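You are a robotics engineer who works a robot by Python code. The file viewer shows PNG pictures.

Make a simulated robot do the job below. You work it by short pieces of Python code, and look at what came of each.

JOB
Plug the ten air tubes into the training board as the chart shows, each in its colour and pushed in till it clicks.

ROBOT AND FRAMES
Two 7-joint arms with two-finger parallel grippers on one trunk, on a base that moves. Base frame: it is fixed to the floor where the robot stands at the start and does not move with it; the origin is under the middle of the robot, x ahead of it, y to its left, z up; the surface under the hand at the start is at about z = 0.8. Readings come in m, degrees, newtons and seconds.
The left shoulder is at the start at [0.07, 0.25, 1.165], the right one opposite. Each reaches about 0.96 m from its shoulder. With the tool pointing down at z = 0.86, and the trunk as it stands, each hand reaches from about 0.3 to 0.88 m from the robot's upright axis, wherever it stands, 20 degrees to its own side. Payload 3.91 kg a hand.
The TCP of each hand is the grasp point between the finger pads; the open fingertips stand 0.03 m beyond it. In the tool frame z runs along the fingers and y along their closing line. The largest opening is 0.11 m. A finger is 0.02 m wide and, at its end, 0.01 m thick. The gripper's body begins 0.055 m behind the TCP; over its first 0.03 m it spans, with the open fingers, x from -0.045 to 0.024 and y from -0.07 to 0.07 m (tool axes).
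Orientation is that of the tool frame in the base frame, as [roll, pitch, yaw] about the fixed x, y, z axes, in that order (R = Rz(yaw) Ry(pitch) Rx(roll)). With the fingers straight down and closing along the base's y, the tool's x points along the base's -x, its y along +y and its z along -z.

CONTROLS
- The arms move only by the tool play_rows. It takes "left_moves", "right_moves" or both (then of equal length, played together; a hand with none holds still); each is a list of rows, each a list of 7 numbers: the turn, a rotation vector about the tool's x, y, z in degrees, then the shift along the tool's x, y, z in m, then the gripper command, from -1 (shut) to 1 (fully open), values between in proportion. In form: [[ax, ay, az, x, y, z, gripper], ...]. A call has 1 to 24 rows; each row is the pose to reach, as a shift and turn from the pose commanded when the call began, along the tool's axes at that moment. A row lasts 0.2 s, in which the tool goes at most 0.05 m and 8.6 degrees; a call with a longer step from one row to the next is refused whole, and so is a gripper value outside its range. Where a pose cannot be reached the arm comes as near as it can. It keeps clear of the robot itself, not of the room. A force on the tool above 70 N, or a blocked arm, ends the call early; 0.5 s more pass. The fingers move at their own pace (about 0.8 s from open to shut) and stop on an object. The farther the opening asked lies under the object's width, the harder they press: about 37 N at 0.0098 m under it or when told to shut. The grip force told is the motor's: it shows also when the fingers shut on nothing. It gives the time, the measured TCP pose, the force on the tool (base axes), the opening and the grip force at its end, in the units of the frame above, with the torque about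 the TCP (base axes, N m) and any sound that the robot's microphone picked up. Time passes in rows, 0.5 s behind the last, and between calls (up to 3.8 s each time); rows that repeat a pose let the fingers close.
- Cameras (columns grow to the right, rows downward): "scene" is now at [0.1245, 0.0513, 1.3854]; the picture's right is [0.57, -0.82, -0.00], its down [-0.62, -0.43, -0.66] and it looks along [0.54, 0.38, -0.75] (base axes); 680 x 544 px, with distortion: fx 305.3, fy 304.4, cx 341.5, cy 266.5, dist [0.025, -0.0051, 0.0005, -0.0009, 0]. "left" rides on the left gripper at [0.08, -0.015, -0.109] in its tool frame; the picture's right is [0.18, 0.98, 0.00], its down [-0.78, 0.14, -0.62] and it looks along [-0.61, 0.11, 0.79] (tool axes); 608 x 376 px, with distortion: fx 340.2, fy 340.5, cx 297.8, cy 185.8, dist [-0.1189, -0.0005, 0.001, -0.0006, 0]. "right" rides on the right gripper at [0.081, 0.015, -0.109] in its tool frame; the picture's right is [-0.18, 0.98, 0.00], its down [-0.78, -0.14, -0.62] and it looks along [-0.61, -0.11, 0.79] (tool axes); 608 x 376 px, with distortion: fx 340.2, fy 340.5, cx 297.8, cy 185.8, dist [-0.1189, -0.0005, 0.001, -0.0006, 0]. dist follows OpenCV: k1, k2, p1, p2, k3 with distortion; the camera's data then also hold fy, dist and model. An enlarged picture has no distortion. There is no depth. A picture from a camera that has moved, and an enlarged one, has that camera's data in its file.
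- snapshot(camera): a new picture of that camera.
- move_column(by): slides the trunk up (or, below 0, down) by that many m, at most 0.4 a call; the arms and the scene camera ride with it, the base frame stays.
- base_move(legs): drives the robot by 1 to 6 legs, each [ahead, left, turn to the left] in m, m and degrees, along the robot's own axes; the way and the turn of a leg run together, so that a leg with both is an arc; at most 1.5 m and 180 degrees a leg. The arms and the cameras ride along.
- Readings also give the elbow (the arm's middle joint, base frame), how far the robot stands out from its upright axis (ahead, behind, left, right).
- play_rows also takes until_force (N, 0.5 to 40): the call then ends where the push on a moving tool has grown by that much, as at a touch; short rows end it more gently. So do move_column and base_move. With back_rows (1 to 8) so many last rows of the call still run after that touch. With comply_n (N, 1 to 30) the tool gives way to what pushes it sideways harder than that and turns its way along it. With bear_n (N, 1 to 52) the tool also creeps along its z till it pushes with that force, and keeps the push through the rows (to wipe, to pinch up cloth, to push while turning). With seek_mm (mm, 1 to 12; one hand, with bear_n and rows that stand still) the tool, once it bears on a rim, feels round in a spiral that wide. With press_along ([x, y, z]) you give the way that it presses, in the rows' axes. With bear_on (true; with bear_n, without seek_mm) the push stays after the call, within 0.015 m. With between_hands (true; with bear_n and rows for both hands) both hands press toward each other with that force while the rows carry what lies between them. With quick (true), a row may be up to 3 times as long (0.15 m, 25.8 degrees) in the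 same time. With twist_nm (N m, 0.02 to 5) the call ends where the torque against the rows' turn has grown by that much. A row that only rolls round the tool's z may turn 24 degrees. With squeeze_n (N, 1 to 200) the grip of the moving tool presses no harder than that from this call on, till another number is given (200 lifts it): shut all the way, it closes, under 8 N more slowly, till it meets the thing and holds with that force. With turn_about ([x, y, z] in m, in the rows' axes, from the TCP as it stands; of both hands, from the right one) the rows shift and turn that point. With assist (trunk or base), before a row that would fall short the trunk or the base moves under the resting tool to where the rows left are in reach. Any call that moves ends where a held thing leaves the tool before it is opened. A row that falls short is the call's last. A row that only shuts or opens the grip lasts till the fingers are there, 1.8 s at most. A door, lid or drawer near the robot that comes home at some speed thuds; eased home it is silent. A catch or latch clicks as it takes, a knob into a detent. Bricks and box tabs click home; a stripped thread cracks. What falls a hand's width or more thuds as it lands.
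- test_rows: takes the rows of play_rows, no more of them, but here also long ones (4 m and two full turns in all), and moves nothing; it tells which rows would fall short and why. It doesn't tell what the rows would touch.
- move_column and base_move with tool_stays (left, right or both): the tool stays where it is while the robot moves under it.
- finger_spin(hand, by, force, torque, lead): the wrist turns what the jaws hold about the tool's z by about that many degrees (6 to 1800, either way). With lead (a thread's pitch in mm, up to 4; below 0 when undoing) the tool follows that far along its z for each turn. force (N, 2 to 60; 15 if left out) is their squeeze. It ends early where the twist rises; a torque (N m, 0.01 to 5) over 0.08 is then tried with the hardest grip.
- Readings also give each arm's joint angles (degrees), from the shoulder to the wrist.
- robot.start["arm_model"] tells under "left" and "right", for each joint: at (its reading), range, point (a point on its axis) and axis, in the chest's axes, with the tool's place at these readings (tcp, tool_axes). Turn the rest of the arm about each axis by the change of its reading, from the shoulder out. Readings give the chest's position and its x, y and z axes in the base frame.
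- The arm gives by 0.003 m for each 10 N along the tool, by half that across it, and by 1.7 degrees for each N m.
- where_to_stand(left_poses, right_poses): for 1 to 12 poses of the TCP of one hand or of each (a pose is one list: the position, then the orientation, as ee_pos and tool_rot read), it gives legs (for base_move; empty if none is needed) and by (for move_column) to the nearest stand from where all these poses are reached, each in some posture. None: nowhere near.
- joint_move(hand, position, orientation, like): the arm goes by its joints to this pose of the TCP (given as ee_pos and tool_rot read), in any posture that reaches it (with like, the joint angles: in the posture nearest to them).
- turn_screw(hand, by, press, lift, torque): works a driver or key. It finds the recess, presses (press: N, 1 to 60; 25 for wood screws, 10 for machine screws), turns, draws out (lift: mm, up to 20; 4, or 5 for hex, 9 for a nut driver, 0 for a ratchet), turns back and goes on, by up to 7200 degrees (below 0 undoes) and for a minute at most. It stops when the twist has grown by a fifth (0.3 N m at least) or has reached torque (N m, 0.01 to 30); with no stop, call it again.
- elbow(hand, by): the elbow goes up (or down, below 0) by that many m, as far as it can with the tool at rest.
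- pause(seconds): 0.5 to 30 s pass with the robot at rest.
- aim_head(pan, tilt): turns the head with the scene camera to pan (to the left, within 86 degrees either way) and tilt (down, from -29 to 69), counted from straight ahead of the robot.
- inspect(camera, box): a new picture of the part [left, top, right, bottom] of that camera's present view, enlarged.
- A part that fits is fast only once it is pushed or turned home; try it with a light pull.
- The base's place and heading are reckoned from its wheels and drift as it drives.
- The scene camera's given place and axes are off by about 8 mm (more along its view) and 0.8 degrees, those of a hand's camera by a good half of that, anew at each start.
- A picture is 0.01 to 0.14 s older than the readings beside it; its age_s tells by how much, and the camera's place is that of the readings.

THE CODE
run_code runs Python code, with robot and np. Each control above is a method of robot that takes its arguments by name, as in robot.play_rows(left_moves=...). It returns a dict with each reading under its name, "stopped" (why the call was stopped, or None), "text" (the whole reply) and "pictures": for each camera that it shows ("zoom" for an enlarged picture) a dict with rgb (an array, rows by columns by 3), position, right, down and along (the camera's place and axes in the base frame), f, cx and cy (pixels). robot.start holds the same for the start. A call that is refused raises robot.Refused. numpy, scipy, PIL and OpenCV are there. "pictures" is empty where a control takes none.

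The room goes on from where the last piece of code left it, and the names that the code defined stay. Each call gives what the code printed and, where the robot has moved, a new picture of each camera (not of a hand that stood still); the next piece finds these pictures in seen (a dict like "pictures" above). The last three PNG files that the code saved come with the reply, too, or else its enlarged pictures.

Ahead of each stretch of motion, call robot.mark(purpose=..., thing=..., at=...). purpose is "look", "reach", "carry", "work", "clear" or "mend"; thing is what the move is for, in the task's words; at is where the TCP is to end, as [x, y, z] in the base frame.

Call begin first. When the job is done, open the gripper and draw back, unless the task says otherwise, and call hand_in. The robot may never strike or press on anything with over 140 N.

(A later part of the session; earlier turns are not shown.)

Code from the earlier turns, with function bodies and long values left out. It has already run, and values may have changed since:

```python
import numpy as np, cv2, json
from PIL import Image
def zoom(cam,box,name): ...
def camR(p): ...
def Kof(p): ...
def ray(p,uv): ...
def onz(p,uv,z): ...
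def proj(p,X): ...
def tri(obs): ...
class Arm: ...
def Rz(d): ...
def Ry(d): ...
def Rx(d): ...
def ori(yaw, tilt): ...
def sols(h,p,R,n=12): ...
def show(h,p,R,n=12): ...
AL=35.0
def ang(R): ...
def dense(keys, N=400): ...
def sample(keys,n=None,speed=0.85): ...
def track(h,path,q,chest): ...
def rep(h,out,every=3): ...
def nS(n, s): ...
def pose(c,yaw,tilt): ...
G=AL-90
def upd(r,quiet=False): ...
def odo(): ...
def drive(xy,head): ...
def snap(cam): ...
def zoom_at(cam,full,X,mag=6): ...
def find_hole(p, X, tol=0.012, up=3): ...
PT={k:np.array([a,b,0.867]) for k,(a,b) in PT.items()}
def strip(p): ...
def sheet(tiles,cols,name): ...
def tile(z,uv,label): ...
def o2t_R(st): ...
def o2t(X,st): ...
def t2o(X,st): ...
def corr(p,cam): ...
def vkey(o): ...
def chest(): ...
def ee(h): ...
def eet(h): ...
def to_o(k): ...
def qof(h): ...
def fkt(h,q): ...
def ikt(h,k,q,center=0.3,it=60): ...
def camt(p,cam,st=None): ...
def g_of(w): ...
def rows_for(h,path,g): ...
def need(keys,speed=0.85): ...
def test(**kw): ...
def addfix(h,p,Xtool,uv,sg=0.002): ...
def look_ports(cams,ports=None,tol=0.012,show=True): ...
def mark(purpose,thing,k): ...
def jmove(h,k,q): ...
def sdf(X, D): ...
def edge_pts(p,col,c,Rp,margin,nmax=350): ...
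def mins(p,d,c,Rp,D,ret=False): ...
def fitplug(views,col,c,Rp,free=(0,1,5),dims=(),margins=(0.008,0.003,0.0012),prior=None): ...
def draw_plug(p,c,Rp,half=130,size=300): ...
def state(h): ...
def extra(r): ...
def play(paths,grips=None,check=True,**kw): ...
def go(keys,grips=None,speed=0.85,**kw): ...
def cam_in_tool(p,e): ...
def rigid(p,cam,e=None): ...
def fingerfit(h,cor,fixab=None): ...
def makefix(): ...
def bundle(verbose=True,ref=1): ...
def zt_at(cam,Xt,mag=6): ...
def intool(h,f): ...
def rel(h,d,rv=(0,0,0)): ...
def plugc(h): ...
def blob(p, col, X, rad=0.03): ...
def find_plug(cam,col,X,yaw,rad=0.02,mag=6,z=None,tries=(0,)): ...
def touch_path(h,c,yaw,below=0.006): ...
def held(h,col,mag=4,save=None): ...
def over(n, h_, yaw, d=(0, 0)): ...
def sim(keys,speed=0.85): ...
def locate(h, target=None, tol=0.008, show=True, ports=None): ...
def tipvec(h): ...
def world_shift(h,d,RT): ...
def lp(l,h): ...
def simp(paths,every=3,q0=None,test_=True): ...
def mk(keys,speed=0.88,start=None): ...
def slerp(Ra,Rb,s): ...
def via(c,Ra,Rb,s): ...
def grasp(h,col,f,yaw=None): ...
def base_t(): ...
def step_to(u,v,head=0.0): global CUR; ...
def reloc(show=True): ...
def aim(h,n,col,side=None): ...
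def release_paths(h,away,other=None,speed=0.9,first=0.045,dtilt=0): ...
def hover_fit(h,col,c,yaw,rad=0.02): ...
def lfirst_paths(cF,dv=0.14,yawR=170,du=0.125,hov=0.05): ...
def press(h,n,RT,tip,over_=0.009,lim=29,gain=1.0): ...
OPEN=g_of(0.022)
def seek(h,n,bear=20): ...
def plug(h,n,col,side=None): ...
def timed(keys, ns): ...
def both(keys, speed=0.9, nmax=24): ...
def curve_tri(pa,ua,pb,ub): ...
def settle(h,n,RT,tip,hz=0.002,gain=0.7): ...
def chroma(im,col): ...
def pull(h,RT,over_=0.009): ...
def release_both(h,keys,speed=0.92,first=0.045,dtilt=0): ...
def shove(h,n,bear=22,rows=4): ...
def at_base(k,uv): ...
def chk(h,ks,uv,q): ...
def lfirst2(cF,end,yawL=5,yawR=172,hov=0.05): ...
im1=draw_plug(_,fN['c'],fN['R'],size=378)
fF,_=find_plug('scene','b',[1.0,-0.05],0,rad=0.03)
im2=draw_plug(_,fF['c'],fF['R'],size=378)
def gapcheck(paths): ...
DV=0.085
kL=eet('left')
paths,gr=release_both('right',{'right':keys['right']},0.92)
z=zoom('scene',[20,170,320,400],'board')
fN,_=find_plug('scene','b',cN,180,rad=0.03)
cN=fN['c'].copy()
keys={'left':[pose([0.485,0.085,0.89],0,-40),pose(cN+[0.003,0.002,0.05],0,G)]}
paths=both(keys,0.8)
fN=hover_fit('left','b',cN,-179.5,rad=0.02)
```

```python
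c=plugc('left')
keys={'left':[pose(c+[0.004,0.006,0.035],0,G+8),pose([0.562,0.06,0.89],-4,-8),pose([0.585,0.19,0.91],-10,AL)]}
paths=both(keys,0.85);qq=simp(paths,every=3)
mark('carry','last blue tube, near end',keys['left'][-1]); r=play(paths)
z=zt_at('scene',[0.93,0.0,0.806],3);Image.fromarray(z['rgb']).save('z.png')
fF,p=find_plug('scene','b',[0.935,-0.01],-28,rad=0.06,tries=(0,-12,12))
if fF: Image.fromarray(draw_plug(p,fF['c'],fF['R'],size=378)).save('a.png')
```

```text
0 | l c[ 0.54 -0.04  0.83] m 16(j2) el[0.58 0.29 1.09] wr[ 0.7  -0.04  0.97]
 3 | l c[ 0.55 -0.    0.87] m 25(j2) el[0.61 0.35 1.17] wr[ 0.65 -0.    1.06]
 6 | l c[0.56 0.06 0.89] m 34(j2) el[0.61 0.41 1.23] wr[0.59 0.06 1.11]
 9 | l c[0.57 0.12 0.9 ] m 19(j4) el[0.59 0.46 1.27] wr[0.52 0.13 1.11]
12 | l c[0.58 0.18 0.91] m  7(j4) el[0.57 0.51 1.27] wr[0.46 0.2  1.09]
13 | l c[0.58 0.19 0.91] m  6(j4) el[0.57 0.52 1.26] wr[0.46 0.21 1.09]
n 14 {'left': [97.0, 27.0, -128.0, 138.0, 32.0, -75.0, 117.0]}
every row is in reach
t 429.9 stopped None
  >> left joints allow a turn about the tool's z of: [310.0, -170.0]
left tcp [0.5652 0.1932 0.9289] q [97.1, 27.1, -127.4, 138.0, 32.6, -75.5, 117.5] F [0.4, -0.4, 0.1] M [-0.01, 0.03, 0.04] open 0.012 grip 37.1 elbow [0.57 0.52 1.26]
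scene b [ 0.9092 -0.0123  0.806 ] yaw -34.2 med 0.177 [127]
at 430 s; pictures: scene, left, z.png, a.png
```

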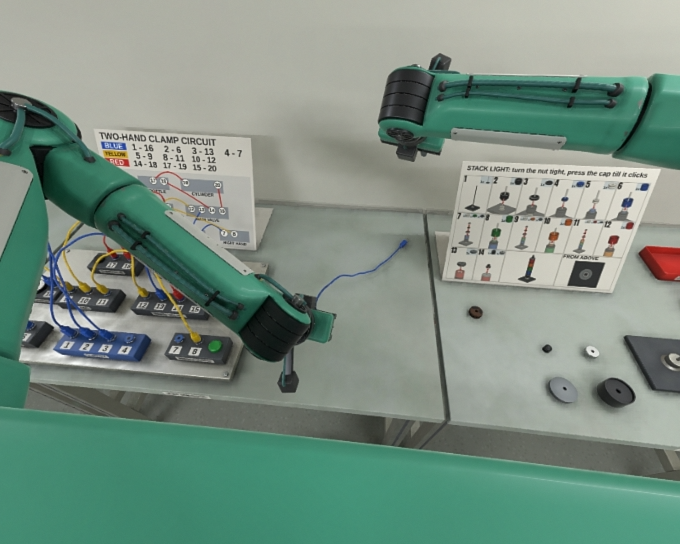

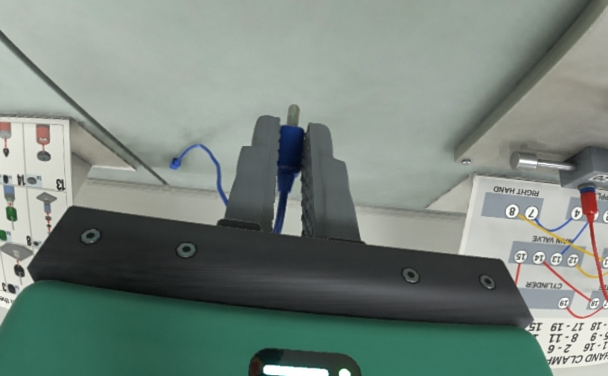

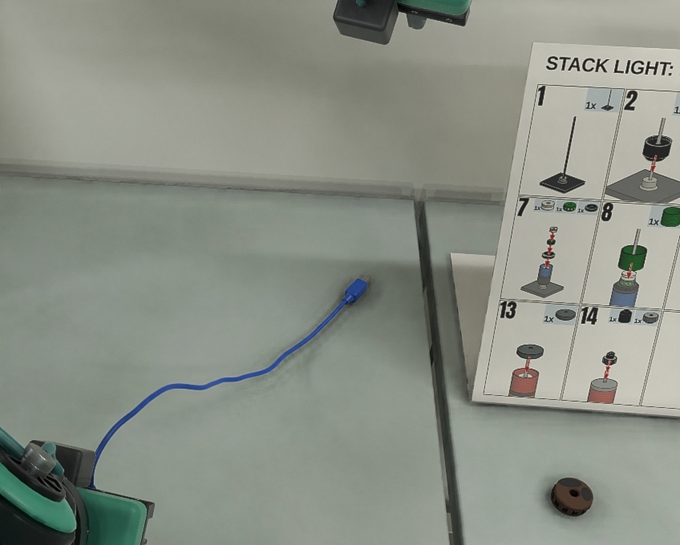

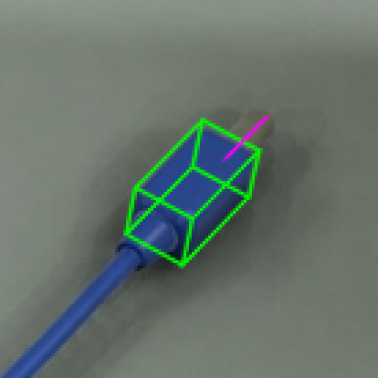

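```python
cF=fF['c'].copy();k0=eet('right');k1=pose(cF+[-0.003,0.002,0.05],146,G)
paths=both({'right':[via([0.895,0.0,0.96],k0[1],k1[1],0.7),k1]},0.8);qq=simp(paths,every=3)
mark('reach','far plug of the last blue tube',pose(cF,146,G)); r=play(paths)
fF=hover_fit('right','b',cF,-34,rad=0.02)
if fF['med']<0.28 and np.linalg.norm(fF['c']-cF)<0.01:
    ok=grasp('right','b',fF);print(ok)
```

```text
0 | r c[0.88 0.01 1.1 ] m 29(j6) el[ 0.59 -0.28  1.29] wr[0.73 0.06 1.25]
 3 | r c[0.89 0.   0.99] m 29(j6) el[ 0.6  -0.25  1.24] wr[0.74 0.08 1.13]
 6 | r c[ 0.9  -0.01  0.89] m 31(j6) el[ 0.6  -0.21  1.17] wr[0.76 0.09 1.02]
 8 | r c[ 0.91 -0.01  0.86] m 32(j2) el[ 0.6  -0.2   1.15] wr[0.76 0.09 0.98]
n 9 {'right': [80.0, 10.0, -113.0, 72.0, 33.0, -82.0, -63.0]}
every row is in reach
t 432.8 stopped None
  >> right joints allow a turn about the tool's z of: [290.0, -120.0]
right tcp [0.8909 0.0018 0.8787] q [79.3, 10.6, -111.7, 72.6, 31.6, -82.3, -63.9] F [-0.5, 1.3, 0.9] M [0.02, 0.01, -0.01] open 0.0215 grip 0.1 elbow [ 0.6  -0.21  1.15]
right b [ 0.9097 -0.012   0.806 ] yaw -34.3 med 0.174 [540]
in tool: n -0.0727 y 0.0008 s 0.0234 axis tilt n 0.1 y 0.2 med 0.174 [540]
t 436.1 stopped stopped in row 10 (right hand): the force on the tool changed by as much as was asked; the commanded pose now lies on the row's line, as far along as the tool got
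  >> right joints allow a turn about the tool's z of: [280.0, -120.0] | stopped in row 10 (right hand): the force on the tool changed by as much as was asked; the commanded pose now lies on the row's line, as far along as the tool got
right tcp [ 0.8948 -0.0021  0.8255] q [74.4, 8.4, -112.9, 65.9, 28.3, -78.4, -62.3] F [-1.1, -0.2, 0.4] M [0.0, -0.01, 0.0] open 0.0216 grip 0.0 elbow [ 0.59 -0.19  1.12]
right b [ 0.9106 -0.0125  0.8062] yaw -33.4 med 0.081 [358]
in tool: n -0.0194 y -0.0001 s 0.0188 axis tilt n -0.3 y -0.5 med 0.081 [358]
t 436.8 stopped None
  >> right joints allow a turn about the tool's z of: [280.0, -120.0]
right tcp [ 0.8926 -0.001   0.8258] q [74.4, 8.6, -112.9, 66.2, 28.3, -78.5, -62.3] F [-0.1, -0.3, 0.3] M [0.01, 0.0, -0.02] open 0.0118 grip 37.1 elbow [ 0.59 -0.19  1.12]
right held s 0.0190 y 0.0002 med 0.056 [314]
True
at 437 s; pictures: scene, right, b.png, a.png
```

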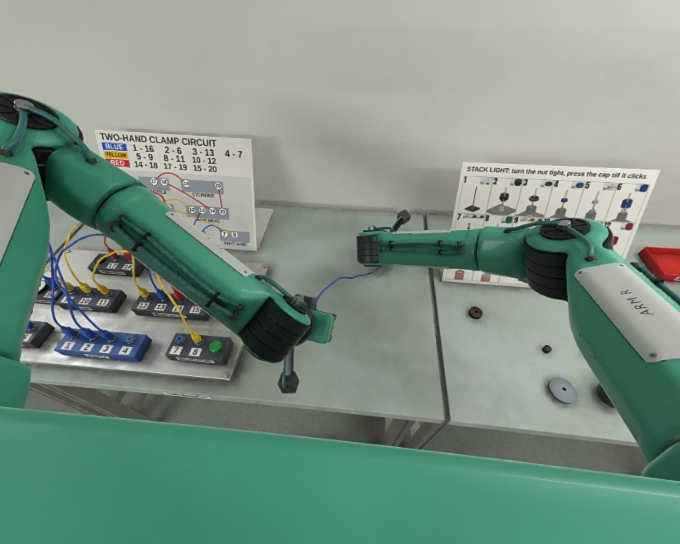

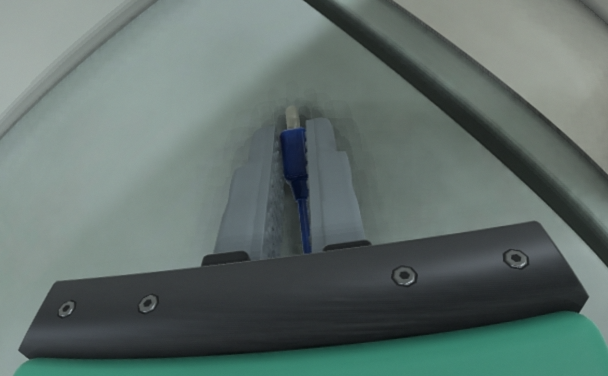

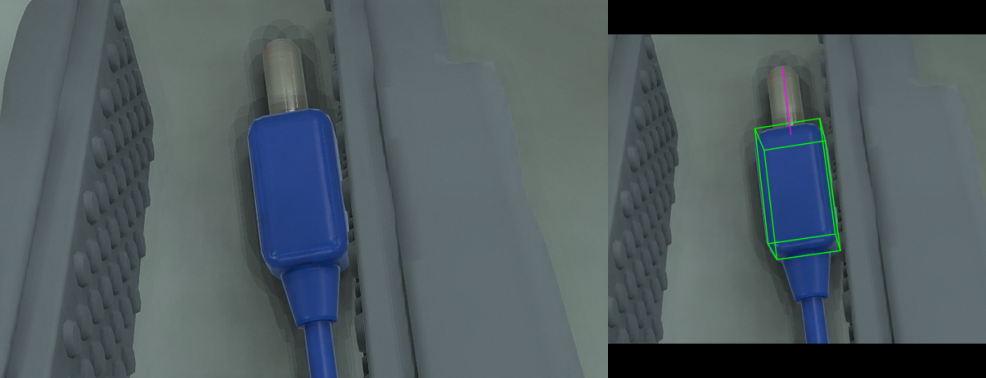

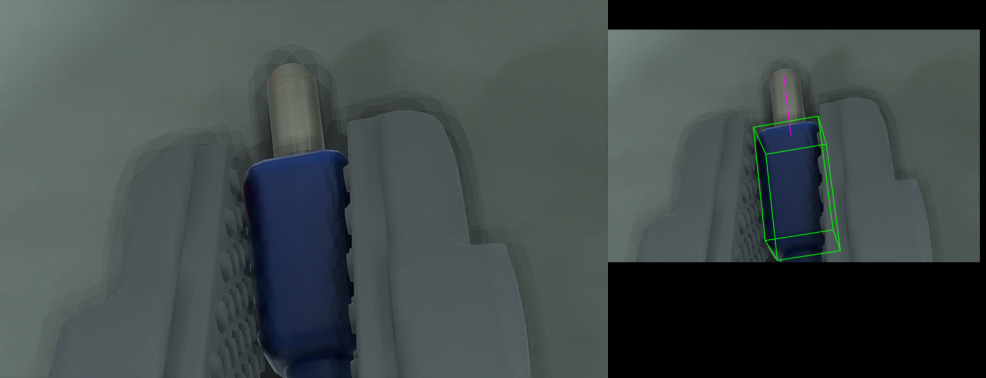

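```python
cR=plugc('right');cL=plugc('left')
keys={'right':[pose(cR+[-0.015,0.008,0.05],145,G+8),pose([0.82,0.0,0.93],114,-15),pose([0.71,-0.015,0.96],66,17),pose([0.63,-0.025,0.955],22,33)],
      'left':[pose(cL+[0,0.002,0.002],-10,AL),pose([0.587,0.199,0.917],-8,AL),pose([0.589,0.206,0.924],-6,AL),pose([0.59,0.21,0.928],-5,AL)]}
paths=both(keys,0.95)
qq=simp(paths,every=3);gapcheck(paths)
```

```text
0 | r c[ 0.9  -0.01  0.83] m 32(j2) el[ 0.6  -0.2   1.13] wr[0.76 0.09 0.97] | l c[0.58 0.19 0.91] m  6(j4) el[0.57 0.52 1.26] wr[0.46 0.21 1.09] d0.38 w0.35
 3 | r c[ 0.86 -0.    0.9 ] m 26(j6) el[ 0.6  -0.23  1.17] wr[0.78 0.08 1.09] | l c[0.59 0.2  0.91] m  6(j4) el[0.57 0.52 1.27] wr[0.46 0.22 1.09] d0.34 w0.35
 6 | r c[ 0.82 -0.    0.93] m 19(j6) el[ 0.59 -0.26  1.16] wr[0.8  0.05 1.14] | l c[0.59 0.2  0.92] m  6(j4) el[0.57 0.52 1.27] wr[0.46 0.22 1.09] d0.31 w0.38
 9 | r c[ 0.78 -0.    0.95] m 20(j6) el[ 0.57 -0.31  1.14] wr[ 0.78 -0.01  1.16] | l c[0.59 0.2  0.92] m  5(j4) el[0.57 0.53 1.27] wr[0.46 0.22 1.1 ] d0.28 w0.39
12 | r c[ 0.73 -0.01  0.96] m 28(j6) el[ 0.53 -0.37  1.12] wr[ 0.72 -0.06  1.17] | l c[0.59 0.2  0.92] m  5(j4) el[0.57 0.53 1.27] wr[0.46 0.22 1.1 ] d0.26 w0.39
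15 | r c[ 0.68 -0.02  0.96] m 25(j4) el[ 0.48 -0.42  1.1 ] wr[ 0.63 -0.09  1.16] | l c[0.59 0.21 0.93] m  5(j4) el[0.57 0.53 1.27] wr[0.46 0.22 1.1 ] d0.25 w0.35
18 | r c[ 0.64 -0.02  0.96] m 11(j4) el[ 0.45 -0.43  1.08] wr[ 0.54 -0.08  1.14] | l c[0.59 0.21 0.93] m  5(j4) el[0.56 0.53 1.28] wr[0.46 0.22 1.1 ] d0.24 w0.31
20 | r c[ 0.63 -0.02  0.96] m  8(j4) el[ 0.45 -0.43  1.06] wr[ 0.52 -0.07  1.13] | l c[0.59 0.21 0.93] m  5(j4) el[0.56 0.53 1.28] wr[0.46 0.22 1.1 ] d0.24 w0.30
n 21 {'right': [53.0, 46.0, -69.0, 135.0, 39.0, -85.0, 58.0], 'left': [99.0, 30.0, -127.0, 139.0, 35.0, -77.0, 119.0]}
every row is in reach
link gap [0.23, 0.25, 0.27, 0.29, 0.31, 0.32, 0.32, 0.31, 0.31, 0.3, 0.29, 0.29, 0.28, 0.28, 0.27, 0.26, 0.26, 0.26, 0.25, 0.25, 0.25]
at 437 s; pictures: scene
```

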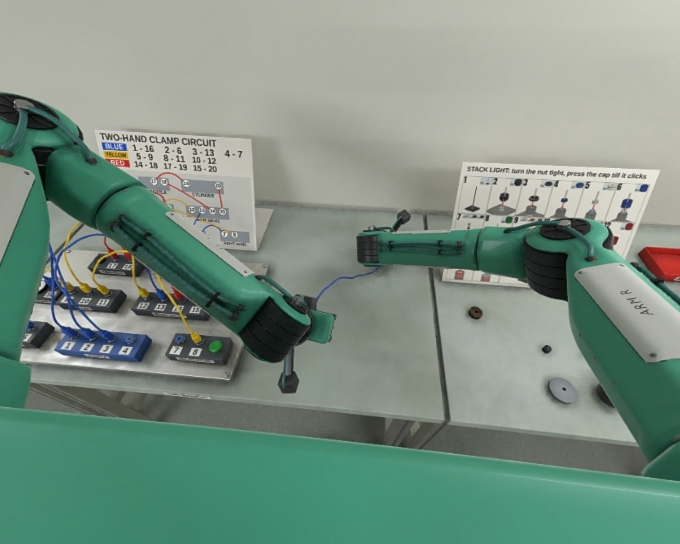

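```python
p=camt(rigid(snap('scene'),'scene'),'scene')
for uv in ((668,360),(615,390),(592,351),(665,262)):
    print(uv,onz(p,uv,0.815).round(3))
```

```text
(668, 360) [ 0.607 -0.559  0.815]
(615, 390) [ 0.529 -0.42   0.815]
(592, 351) [ 0.611 -0.41   0.815]
(665, 262) [ 0.898 -0.707  0.815]
at 437 s; pictures: none, as the robot has not moved
```

```python
keys={'right':[pose(cR+[-0.015,0.008,0.05],145,G+8),pose([0.82,0.0,0.93],114,-15),pose([0.71,-0.02,0.96],66,17),pose([0.635,-0.035,0.955],24,33)]}
paths=both(keys,0.95)
mark('carry','last blue tube to ports 4 and 7',over(4,0.006,0)); r=play(paths)
if not r['stopped']:
    step_to(0.005,0.35)
print(plugc('left'),plugc('right'))
z=zoom('scene',[60,170,360,400],'board')
```

```text
t 442.0 stopped None
  >> right joints allow a turn about the tool's z of: [180.0, -280.0]
right tcp [ 0.62   -0.0416  0.9751] q [53.2, 48.5, -68.0, 135.1, 41.2, -82.4, 55.1] F [0.5, 0.0, -0.1] M [0.02, 0.06, -0.03] open 0.0118 grip 36.9 elbow [ 0.44 -0.44  1.07]
t 443.8 stopped None
no ports seen
[0.4496 0.4403 0.9092] [0.4997 0.2151 0.9559]
at 445 s; pictures: scene, right, left, board.png
```

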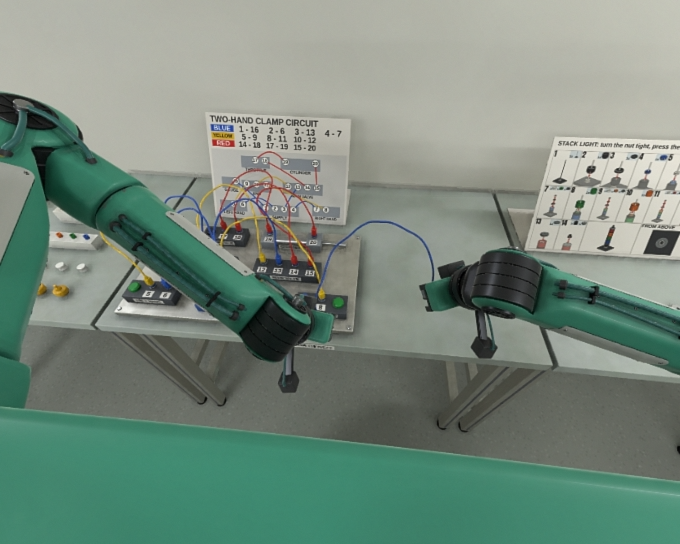

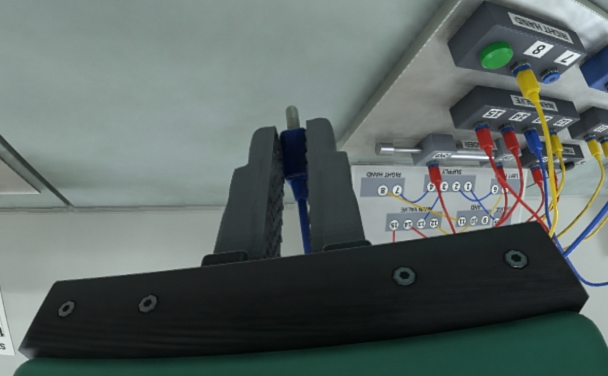

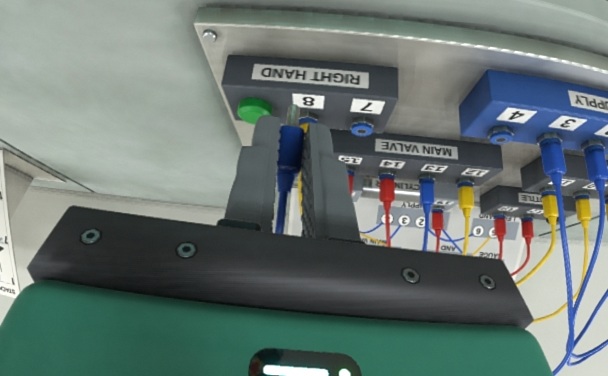

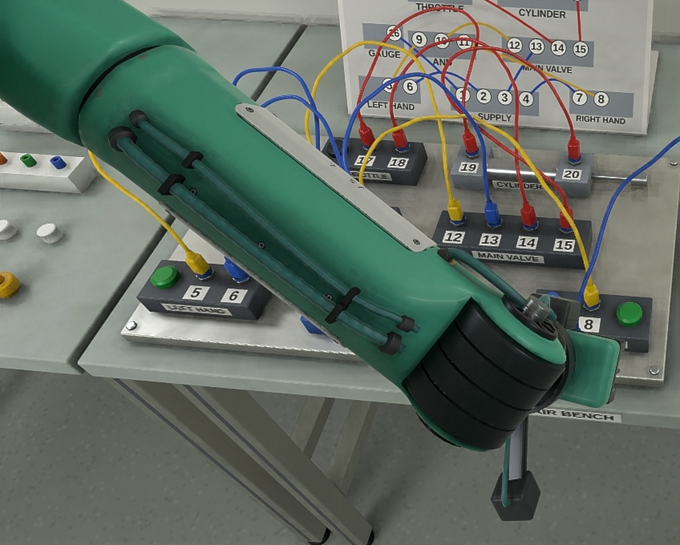

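```python
pT,RT,sn=locate('left',tol=0.012)
dp=pT-eet('left')[0];print(dp,sn)
keys={'left':[pose([0.475,0.52,0.915],-5,AL),pose([0.505,0.578,0.905],-1,AL),over(4,0.006,0,d=-dp[:2])],
      'right':[pose([0.49,0.29,0.945],15,34),pose([0.487,0.345,0.935],7,AL),pose([0.487,0.36,0.93],5,AL)]}
paths=both(keys,0.6);qq=simp(paths,every=2);gapcheck(paths)
```

```text
left ports [4, 7] dp [-1.3 -2.   0.4] drot [ 0.08 -0.01 -0.18] res 0.4
[-0.0013 -0.002   0.0004] [4, 7]
 0 | l c[0.45 0.45 0.91] m  6(j4) el[0.43 0.78 1.27] wr[0.33 0.48 1.09] | r c[0.5  0.23 0.95] m  9(j4) el[ 0.31 -0.17  1.06] wr[0.38 0.18 1.13] d0.23 w0.30
 2 | l c[0.47 0.51 0.91] m  5(j4) el[0.39 0.84 1.28] wr[0.34 0.52 1.09] | r c[0.49 0.28 0.95] m 11(j4) el[ 0.35 -0.11  1.03] wr[0.37 0.24 1.12] d0.23 w0.28
 4 | l c[0.49 0.56 0.91] m  7(j4) el[0.36 0.88 1.28] wr[0.36 0.57 1.09] | r c[0.49 0.33 0.94] m 13(j6) el[ 0.37 -0.05  1.01] wr[0.36 0.31 1.11] d0.23 w0.26
 6 | l c[0.52 0.59 0.89] m  9(j3) el[0.35 0.89 1.28] wr[0.39 0.59 1.06] | r c[0.49 0.36 0.93] m  9(j6) el[ 0.38 -0.01  1.  ] wr[0.36 0.35 1.11] d0.24 w0.25
 7 | l c[0.53 0.59 0.88] m  9(j3) el[0.35 0.89 1.27] wr[0.4  0.59 1.06] | r c[0.49 0.36 0.93] m  9(j6) el[ 0.38 -0.    1.  ] wr[0.36 0.35 1.11] d0.24 w0.25
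n 8 {'left': [102.0, 48.0, -138.0, 129.0, 28.0, -59.0, 107.0], 'right': [51.0, 18.0, -77.0, 123.0, 22.0, -106.0, 80.0]}
every row is in reach
link gap [0.24, 0.24, 0.24, 0.24, 0.24, 0.24, 0.23, 0.23]
at 445 s; pictures: scene, 1429_zoom.png, 1430_zoom.png
```

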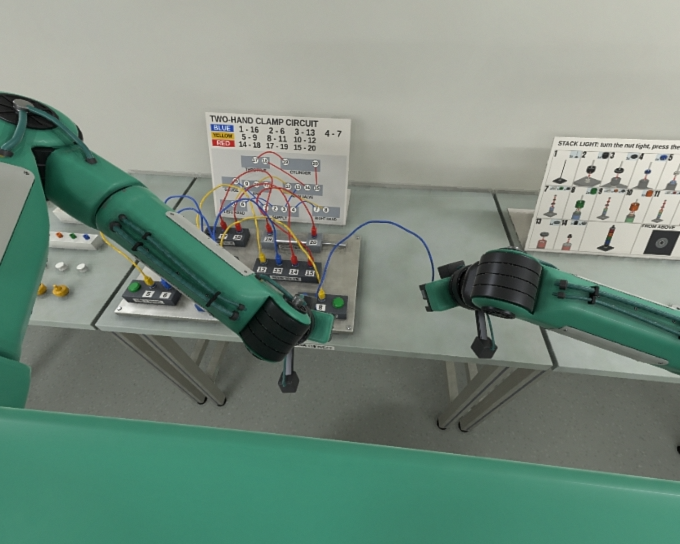

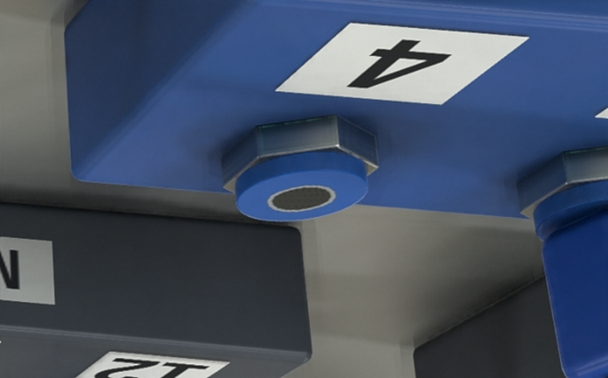

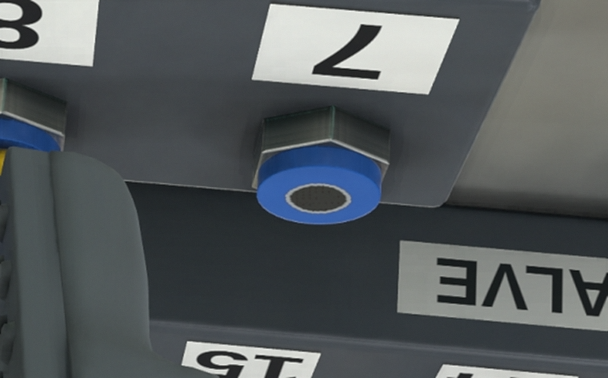

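```python
r=play(paths)
```

```text
t 447.2 stopped None
  >> left joints allow a turn about the tool's z of: [280.0, -180.0] | right joints allow a turn about the tool's z of: [140.0, -320.0]
left tcp [0.5037 0.5871 0.9049] q [91.5, 54.2, -124.5, 130.6, 28.6, -64.7, 98.5] F [0.0, -0.2, -0.2] M [-0.01, 0.0, 0.04] open 0.012 grip 36.8 elbow [0.32 0.91 1.22]
right tcp [0.4706 0.355  0.9492] q [51.2, 17.9, -76.4, 124.3, 21.6, -106.3, 79.3] F [0.7, -0.1, -0.7] M [-0.01, -0.01, -0.01] open 0.0118 grip 36.8 elbow [ 0.38 -0.01  0.99]
at 447 s; pictures: scene, right, left
```

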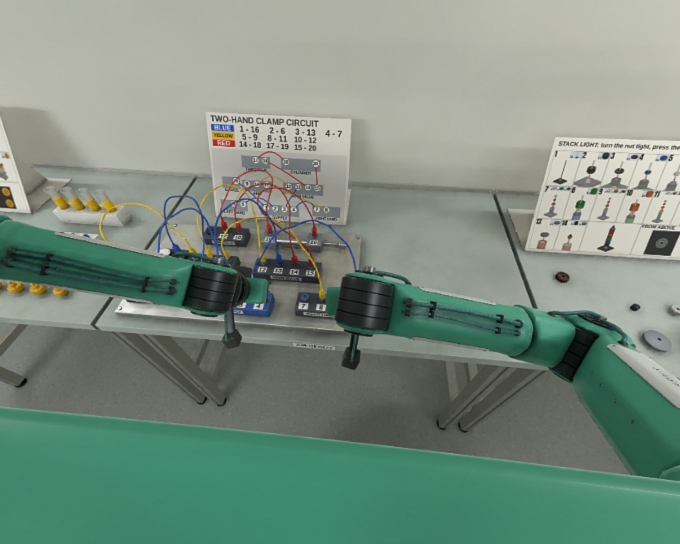

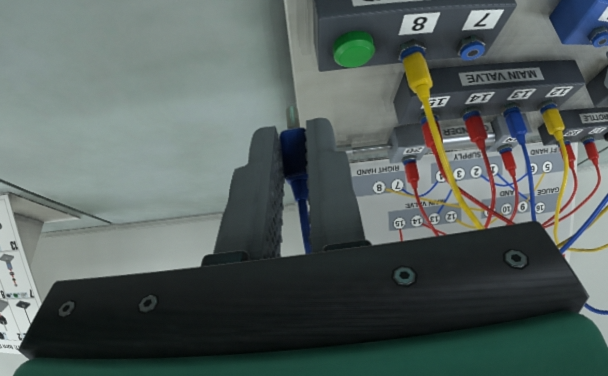

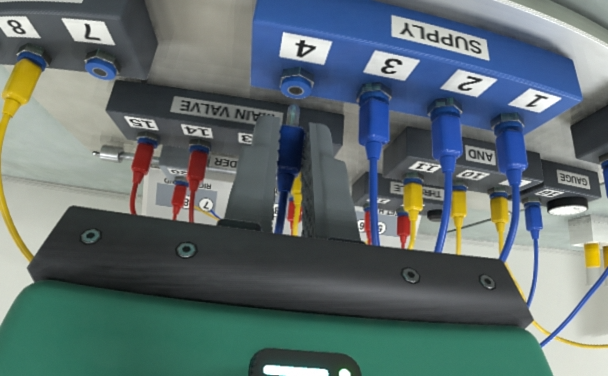

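```python
ok=plug('left',4,'b');print(ok)
```

```text
left held s 0.0190 y 0.0001 med 0.074 [338]
left ports [4, 7] dp [ 0.1  1.5 -0.6] drot [0.01 0.   0.06] res 0.1
tip - port [-1.   0.3  9.1] axis [-0.0018 -0.0013 -1.    ]
t 451.7 stopped stopped in row 3 (left hand): it sank and bears again, or is held from two sides; the commanded pose is now the measured one
  >> left joints allow a turn about the tool's z of: [290.0, -180.0] | the left tool went since the first touch: [-0.0013, -0.0005, -0.0092] | heard: snap | stopped in row 3 (left hand): it sank and bears again, or is held from two sides; the commanded pose is now the measured one
left tcp [0.5028 0.587  0.8824] q [86.7, 53.7, -124.2, 129.3, 21.4, -65.2, 101.1] F [-1.9, 0.7, 3.3] M [0.0, 0.03, -0.01] open 0.012 grip 37.1 elbow [0.32 0.91 1.2 ]
left ports [7] dp [-2.4  2.4 -0.6] drot [ 0.02  0.01 -0.02] res 0.1
tip - port [ -2.6   1.2 -12.6] [ 0.04    0.0031 -0.9992]
t 452.3 stopped None
  >> left joints allow a turn about the tool's z of: [290.0, -180.0]
left tcp [0.5031 0.5869 0.8826] q [86.9, 53.7, -124.1, 129.3, 22.1, -65.1, 100.7] F [-2.7, -0.5, -5.5] M [-0.06, 0.21, -0.04] open 0.012 grip 36.7 elbow [0.32 0.91 1.21]
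pull: Fz -5.5 rose 0.0002
True
at 452 s; pictures: scene, left, a.png
```

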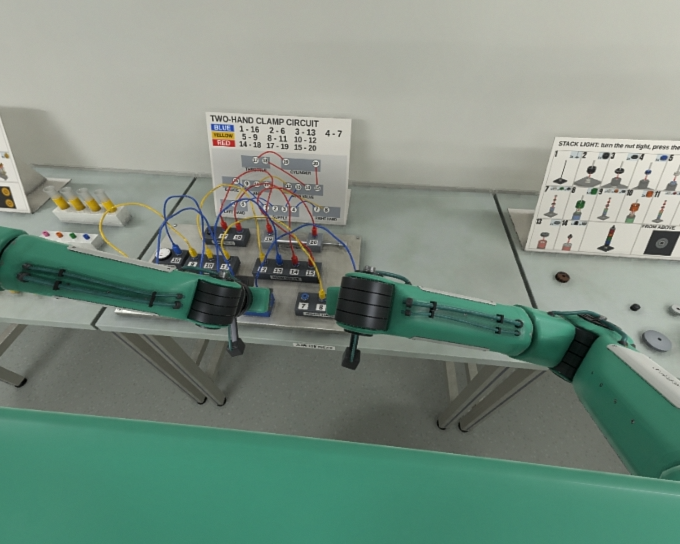

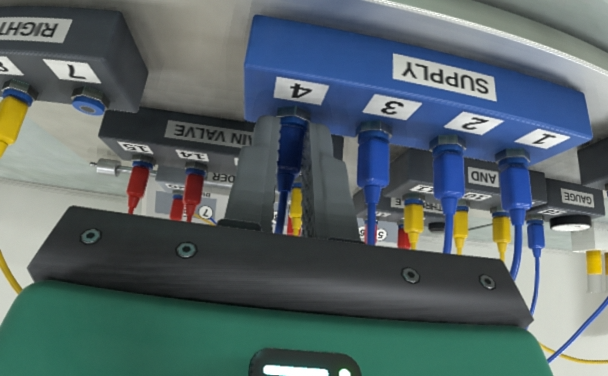

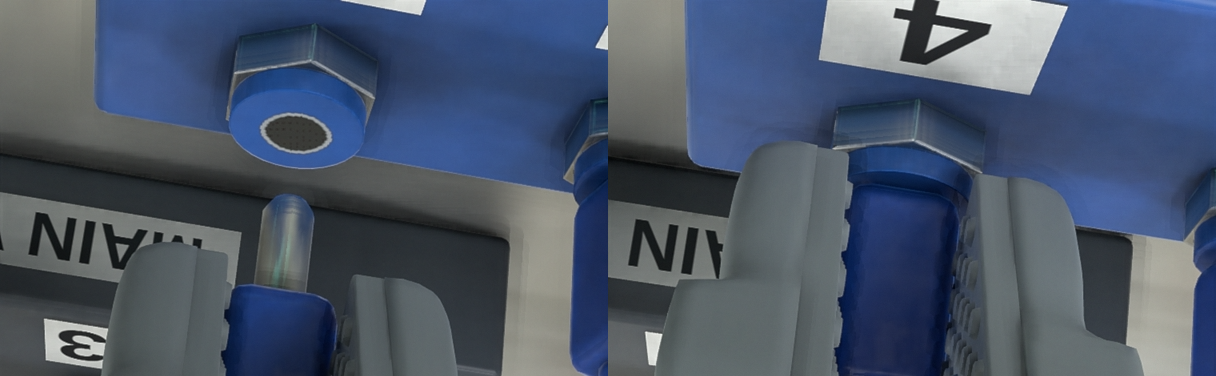

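```python
keys={'left':[pose([0.455,0.66,0.925],0,24),pose([0.415,0.745,0.95],0,13),pose([0.385,0.80,0.965],0,6)],
      'right':[pose([0.487,0.425,0.925],4,AL),pose([0.505,0.48,0.908],3,AL),over(7,0.007,2)]}
paths,gr=release_both('left',keys,0.75)
qq=simp(paths,every=2);gapcheck(paths)
mark('carry','other end of the last blue tube to port 7',over(7,0.006,2)); r=play(paths,gr)
```

```text
0 | l c[0.52 0.59 0.86] m 15(j4) el[0.33 0.91 1.21] wr[0.39 0.59 1.03] | r c[0.49 0.36 0.93] m  9(j6) el[ 0.38 -0.01  0.99] wr[0.36 0.34 1.1 ] d0.24 w0.25
 2 | l c[0.48 0.59 0.9 ] m  6(j4) el[0.31 0.92 1.22] wr[0.35 0.59 1.07] | r c[0.49 0.36 0.93] m  9(j6) el[ 0.38 -0.01  0.99] wr[0.36 0.35 1.1 ] d0.23 w0.24
 4 | l c[0.46 0.65 0.92] m  5(j4) el[0.23 0.97 1.25] wr[0.36 0.65 1.11] | r c[0.49 0.42 0.93] m  7(j6) el[0.39 0.05 0.99] wr[0.36 0.41 1.1 ] d0.23 w0.24
 6 | l c[0.43 0.71 0.94] m  6(j4) el[0.14 0.99 1.24] wr[0.36 0.71 1.15] | r c[0.49 0.46 0.92] m  8(j6) el[0.39 0.1  0.99] wr[0.37 0.46 1.09] d0.25 w0.26
 8 | l c[0.4  0.77 0.96] m  9(j4) el[0.07 1.   1.22] wr[0.36 0.77 1.17] | r c[0.52 0.48 0.9 ] m 12(j6) el[0.39 0.12 0.99] wr[0.39 0.48 1.07] d0.32 w0.31
10 | l c[0.39 0.8  0.96] m 12(j4) el[0.04 0.99 1.21] wr[0.36 0.8  1.18] | r c[0.53 0.48 0.88] m 15(j6) el[0.39 0.12 0.99] wr[0.41 0.48 1.06] d0.36 w0.35
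n 11 {'left': [114.0, 98.0, -121.0, 132.0, 79.0, -82.0, 35.0], 'right': [52.0, 0.0, -80.0, 98.0, 17.0, -100.0, 81.0]}
every row is in reach
link gap [0.23, 0.23, 0.23, 0.23, 0.24, 0.24, 0.25, 0.27, 0.29, 0.31, 0.32]
t 455.1 stopped None
  >> left joints allow a turn about the tool's z of: [200.0, -130.0] | right joints allow a turn about the tool's z of: [100.0, -300.0]
left tcp [0.3774 0.7999 0.991 ] q [109.3, 98.8, -117.5, 132.8, 78.2, -80.2, 35.7] F [0.3, -0.8, 0.4] M [0.01, 0.01, -0.01] open 0.0217 grip 0.1 elbow [0.04 0.99 1.21]
right tcp [0.5142 0.4826 0.9017] q [51.2, 0.4, -79.8, 99.2, 16.6, -99.8, 81.2] F [-0.1, 0.1, -0.6] M [0.01, 0.0, -0.01] open 0.0118 grip 37.3 elbow [0.39 0.12 0.99]
at 455 s; pictures: scene, right, left
```

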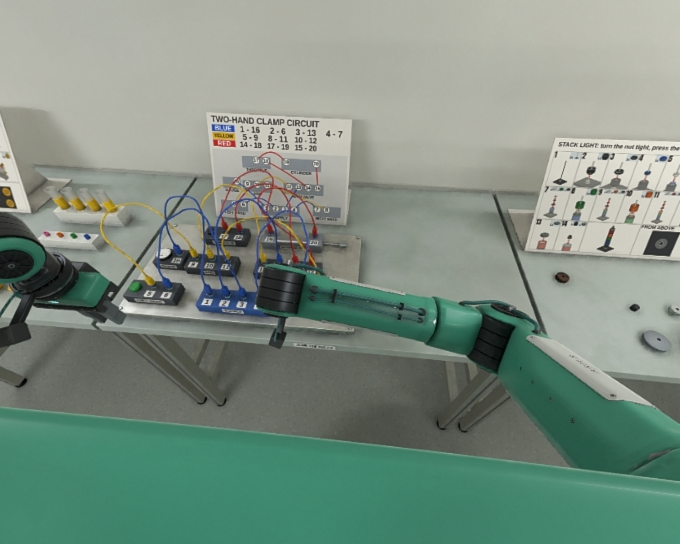

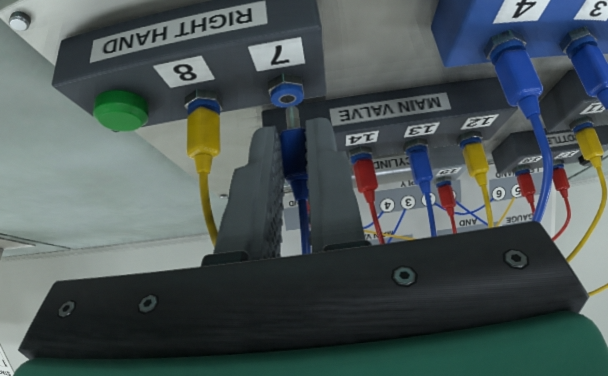

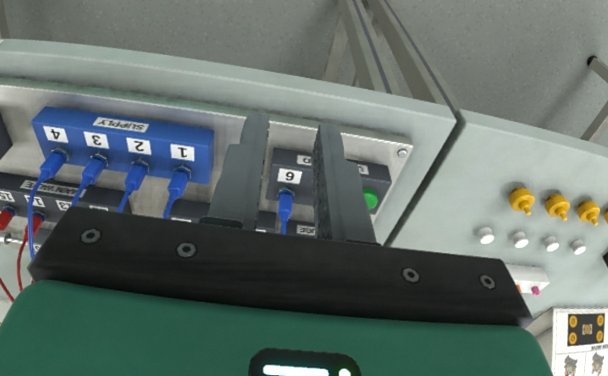

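```python
ok=plug('right',7,'b');print(ok)
```

```text
right held s 0.0191 y 0.0004 med 0.071 [321]
right ports [7] dp [-2.1  1.1 -0.2] drot [0. 0. 0.] res 0.0
tip - port [-2.8  1.6  6.2] axis [-0.002   0.0057 -1.    ]
t 456.0 stopped None
  >> right joints allow a turn about the tool's z of: [100.0, -300.0]
right tcp [0.5161 0.482  0.8989] q [51.1, 0.7, -79.9, 98.9, 16.4, -99.3, 81.1] F [0.2, 0.2, 0.0] M [0.02, 0.03, 0.02] open 0.0118 grip 36.3 elbow [0.39 0.11 0.99]
right held s 0.0191 y 0.0004 med 0.085 [318]
right ports [] dp [0. 0. 0.] drot [0. 0. 0.] res None
tip - port [ 1.1 -0.1  3.5] axis [-0.0019  0.0057 -1.    ]
t 460.5 stopped stopped in row 3 (right hand): it sank and bears again, or is held from two sides; the commanded pose is now the measured one
  >> right joints allow a turn about the tool's z of: [100.0, -280.0] | the right tool went since the first touch: [-0.0013, 0.0, -0.0067] | heard: snap | stopped in row 3 (right hand): it sank and bears again, or is held from two sides; the commanded pose is now the measured one
right tcp [0.5142 0.4815 0.8812] q [49.7, 0.6, -81.7, 97.9, 12.6, -98.0, 82.4] F [-0.8, -0.8, 2.7] M [-0.09, 0.03, -0.01] open 0.0118 grip 37.0 elbow [0.38 0.11 0.98]
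right ports [] dp [0. 0. 0.] drot [0. 0. 0.] res None
tip - port [  1.   -1.2 -13.4] [ 0.0384 -0.0019 -0.9993]
t 461.1 stopped None
  >> right joints allow a turn about the tool's z of: [100.0, -280.0]
right tcp [0.5143 0.4815 0.8813] q [49.7, 0.7, -81.6, 97.9, 12.7, -98.1, 82.3] F [-1.1, -0.2, -2.9] M [-0.04, 0.16, -0.02] open 0.0118 grip 37.0 elbow [0.38 0.11 0.98]
pull: Fz -2.9 rose 0.0001
True
at 461 s; pictures: scene, right, a.png
```

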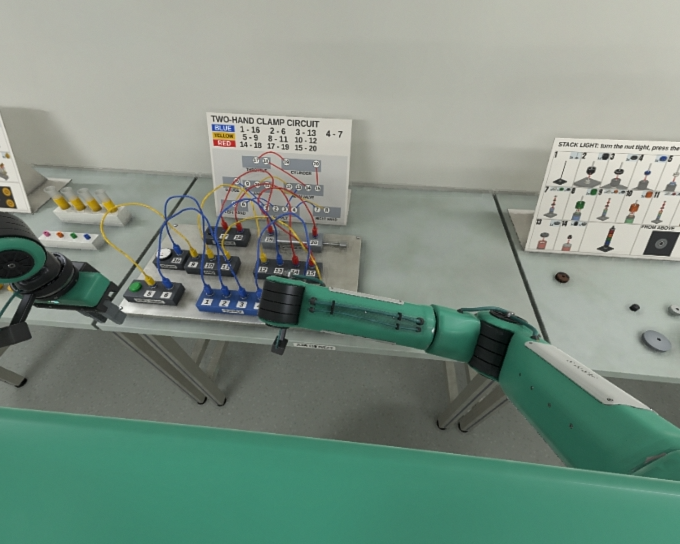

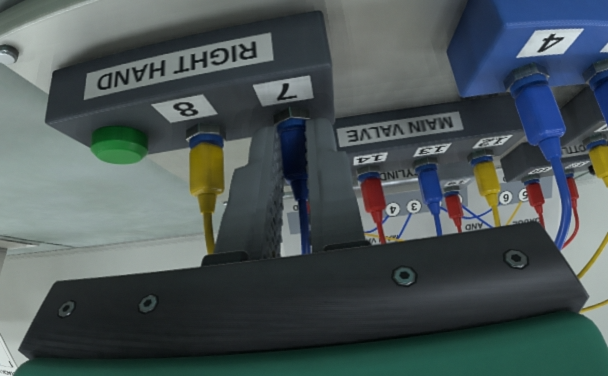

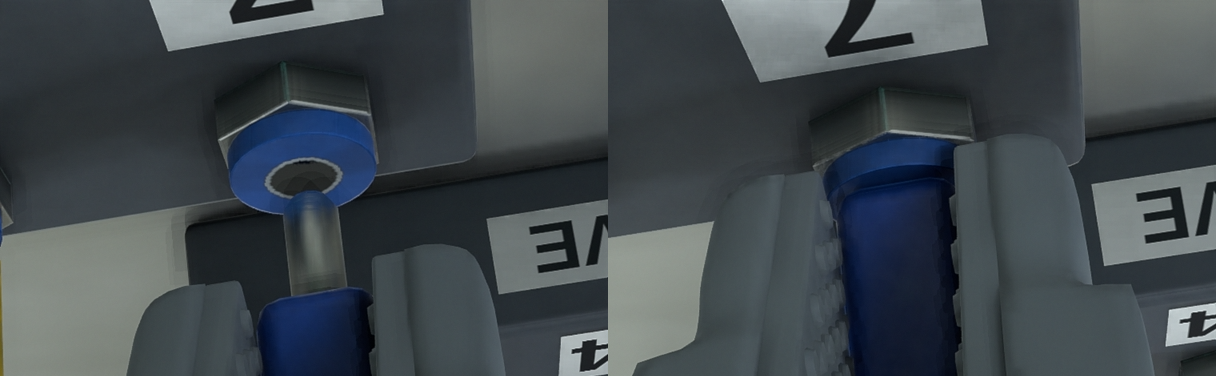

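```python
keys={'right':[pose([0.46,0.425,0.93],2,24),pose([0.42,0.31,0.955],2,13),pose([0.395,0.225,0.965],2,6)]}
paths,gr=release_both('right',keys,0.75)
n=len(paths['right']);paths['left']=[eet('left')]*n
qq=simp(paths,every=3)
g=[OPEN]*5+[1.0]*(n-5)
mark('clear','plug in port 7',keys['right'][-1]); r=play(paths,{'right':g,'left':g})
z=zoom('scene',[90,150,370,350],'board')
z=zoom('scene',[115,205,245,320],'bl')
z=zoom('scene',[225,205,355,320],'br')
```

```text
0 | r c[0.53 0.48 0.86] m 17(j6) el[0.38 0.11 0.98] wr[0.4  0.48 1.03] | l c[0.39 0.8  0.96] m 11(j4) el[0.04 1.   1.21] wr[0.36 0.8  1.18] d0.37 w0.36
 3 | r c[0.48 0.46 0.92] m  4(j6) el[0.38 0.1  0.98] wr[0.36 0.45 1.1 ] | l c[0.39 0.8  0.96] m 11(j4) el[0.04 1.   1.21] wr[0.36 0.8  1.18] d0.36 w0.36
 6 | r c[0.44 0.36 0.95] m  0(j6) el[0.4  0.02 1.01] wr[0.37 0.36 1.15] | l c[0.39 0.8  0.96] m 11(j4) el[0.04 1.   1.21] wr[0.36 0.8  1.18] d0.44 w0.44
 9 | r c[0.4  0.26 0.96] m  0(j6) el[ 0.37 -0.08  1.03] wr[0.37 0.26 1.18] | l c[0.39 0.8  0.96] m 11(j4) el[0.04 1.   1.21] wr[0.36 0.8  1.18] d0.54 w0.54
11 | r c[0.4  0.23 0.96] m  0(j6) el[ 0.35 -0.11  1.03] wr[0.37 0.22 1.18] | l c[0.39 0.8  0.96] m 11(j4) el[0.04 1.   1.21] wr[0.36 0.8  1.18] d0.57 w0.58
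n 12 {'right': [52.0, 35.0, -61.0, 137.0, 64.0, -114.0, 85.0], 'left': [109.0, 98.0, -117.0, 132.0, 79.0, -80.0, 36.0]}
every row is in reach
t 463.9 stopped None
  >> left joints allow a turn about the tool's z of: [200.0, -130.0] | right joints allow a turn about the tool's z of: [80.0, -270.0]
right tcp [0.3874 0.2251 0.9921] q [72.0, 39.6, -81.9, 137.4, 71.7, -98.1, 93.0] F [-0.3, -0.2, 1.0] M [0.02, 0.03, 0.0] open 0.1101 grip 0.1 elbow [ 0.38 -0.15  1.14]
left tcp [0.3778 0.7995 0.9909] q [109.1, 98.8, -117.6, 132.4, 78.4, -80.0, 35.4] F [0.3, -0.4, 0.2] M [-0.01, -0.01, -0.01] open 0.1093 grip 0.0 elbow [0.04 0.99 1.21]
at 464 s; pictures: scene, right, left, board.png, bl.png, br.png
```

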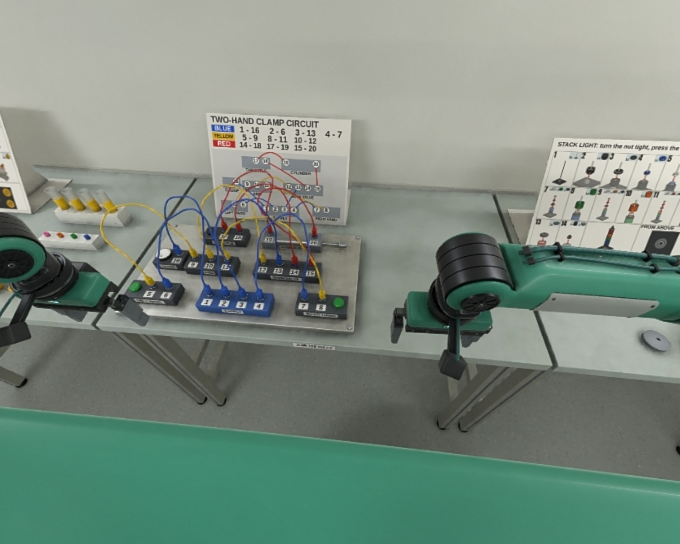

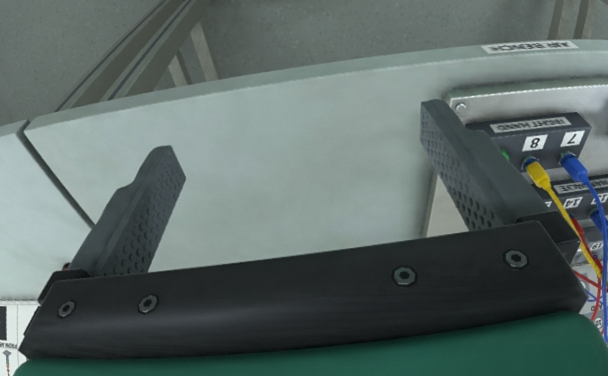

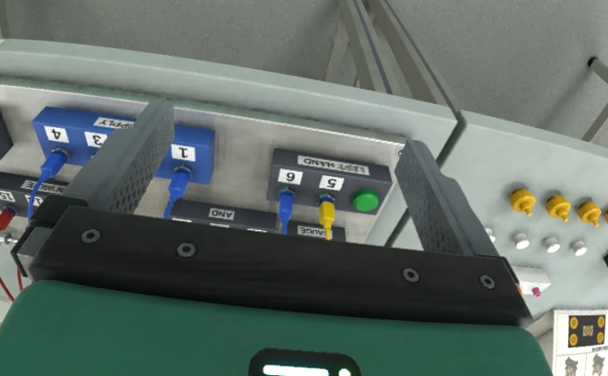

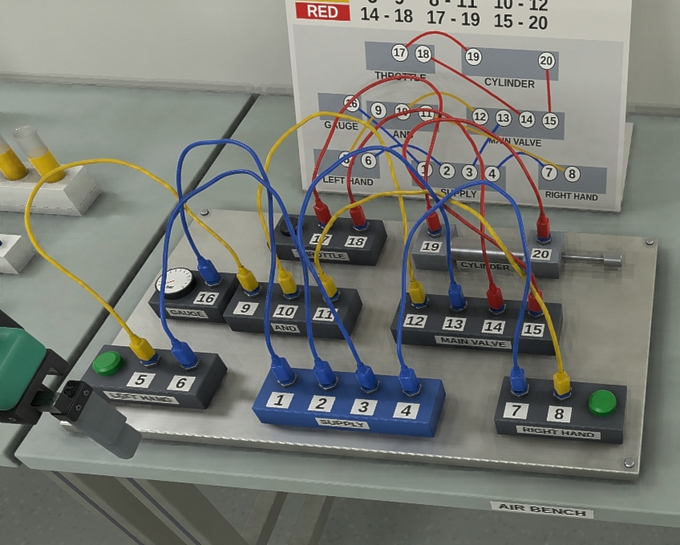

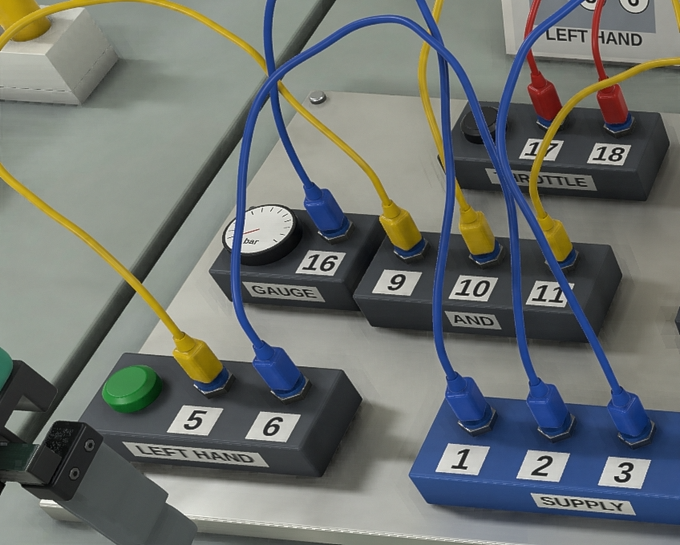

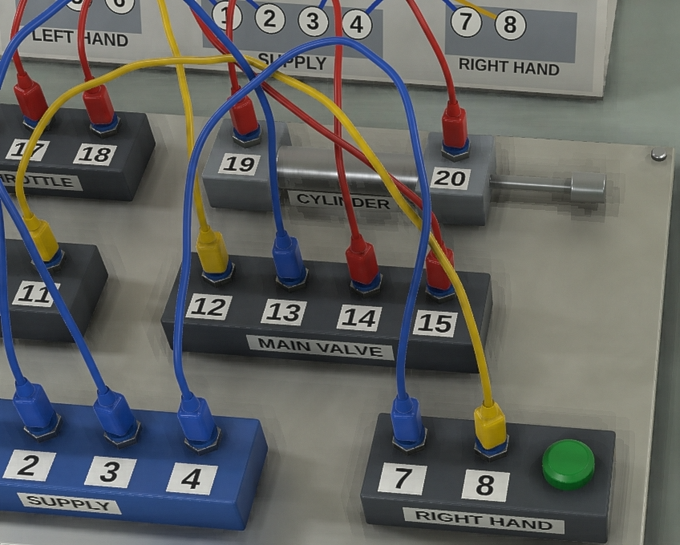

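```python
T=[]
for n in range(1,21):
    p=zt_at('scene',PT[n]+[0,0,0.004],6);uv=proj(p,PT[n]+[0,0,0.004]);x,y=int(round(uv[0])),int(round(uv[1]))
    im=np.pad(p['rgb'],((80,80),(80,80),(0,0)))[y+80-60:y+80+70,x+80-55:x+80+55]
    T.append(np.array(Image.fromarray(im).resize((220,260),Image.LANCZOS)))
z=zoom('scene',[200,108,360,228],'chart')
Image.fromarray(np.vstack([np.hstack(T[i*5:i*5+5]) for i in range(2)])).save('p1.png')
Image.fromarray(np.vstack([np.hstack(T[i*5:i*5+5]) for i in range(2,4)])).save('p2.png')
```

```text
Traceback (most recent call last):
  File "code139", line 3, in <module>
    p=zt_at('scene',PT[n]+[0,0,0.004],6);uv=proj(p,PT[n]+[0,0,0.004]);x,y=int(round(uv[0])),int(round(uv[1]))
  File "code26", line 65, in zt_at
    full=corr(rigid(snap(cam),cam),cam);z=zoom_at(cam,full,t2o(Xt,CUR),mag)
                                                           ~~~^^^^^^^^
  File "code13", line 7, in t2o
    def t2o(X,st): return ((np.asarray(X)-O-np.r_[STN[st][:2],0])@Rz(np.degrees(STN[st][2]))+O)@T
                          ~~~~~~~~~~~~~~~~~~~~~~~~~~~~~~~~~~~~~~~~~~~~~~~~~~~~~~~~~~~~~~~~~~~~~^~
ValueError: matmul: Input operand 1 has a mismatch in its core dimension 0, with gufunc signature (n?,k),(k,m?)->(n?,m?) (size 0 is different from 3)
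at 464 s; pictures: none, as the robot has not moved
```

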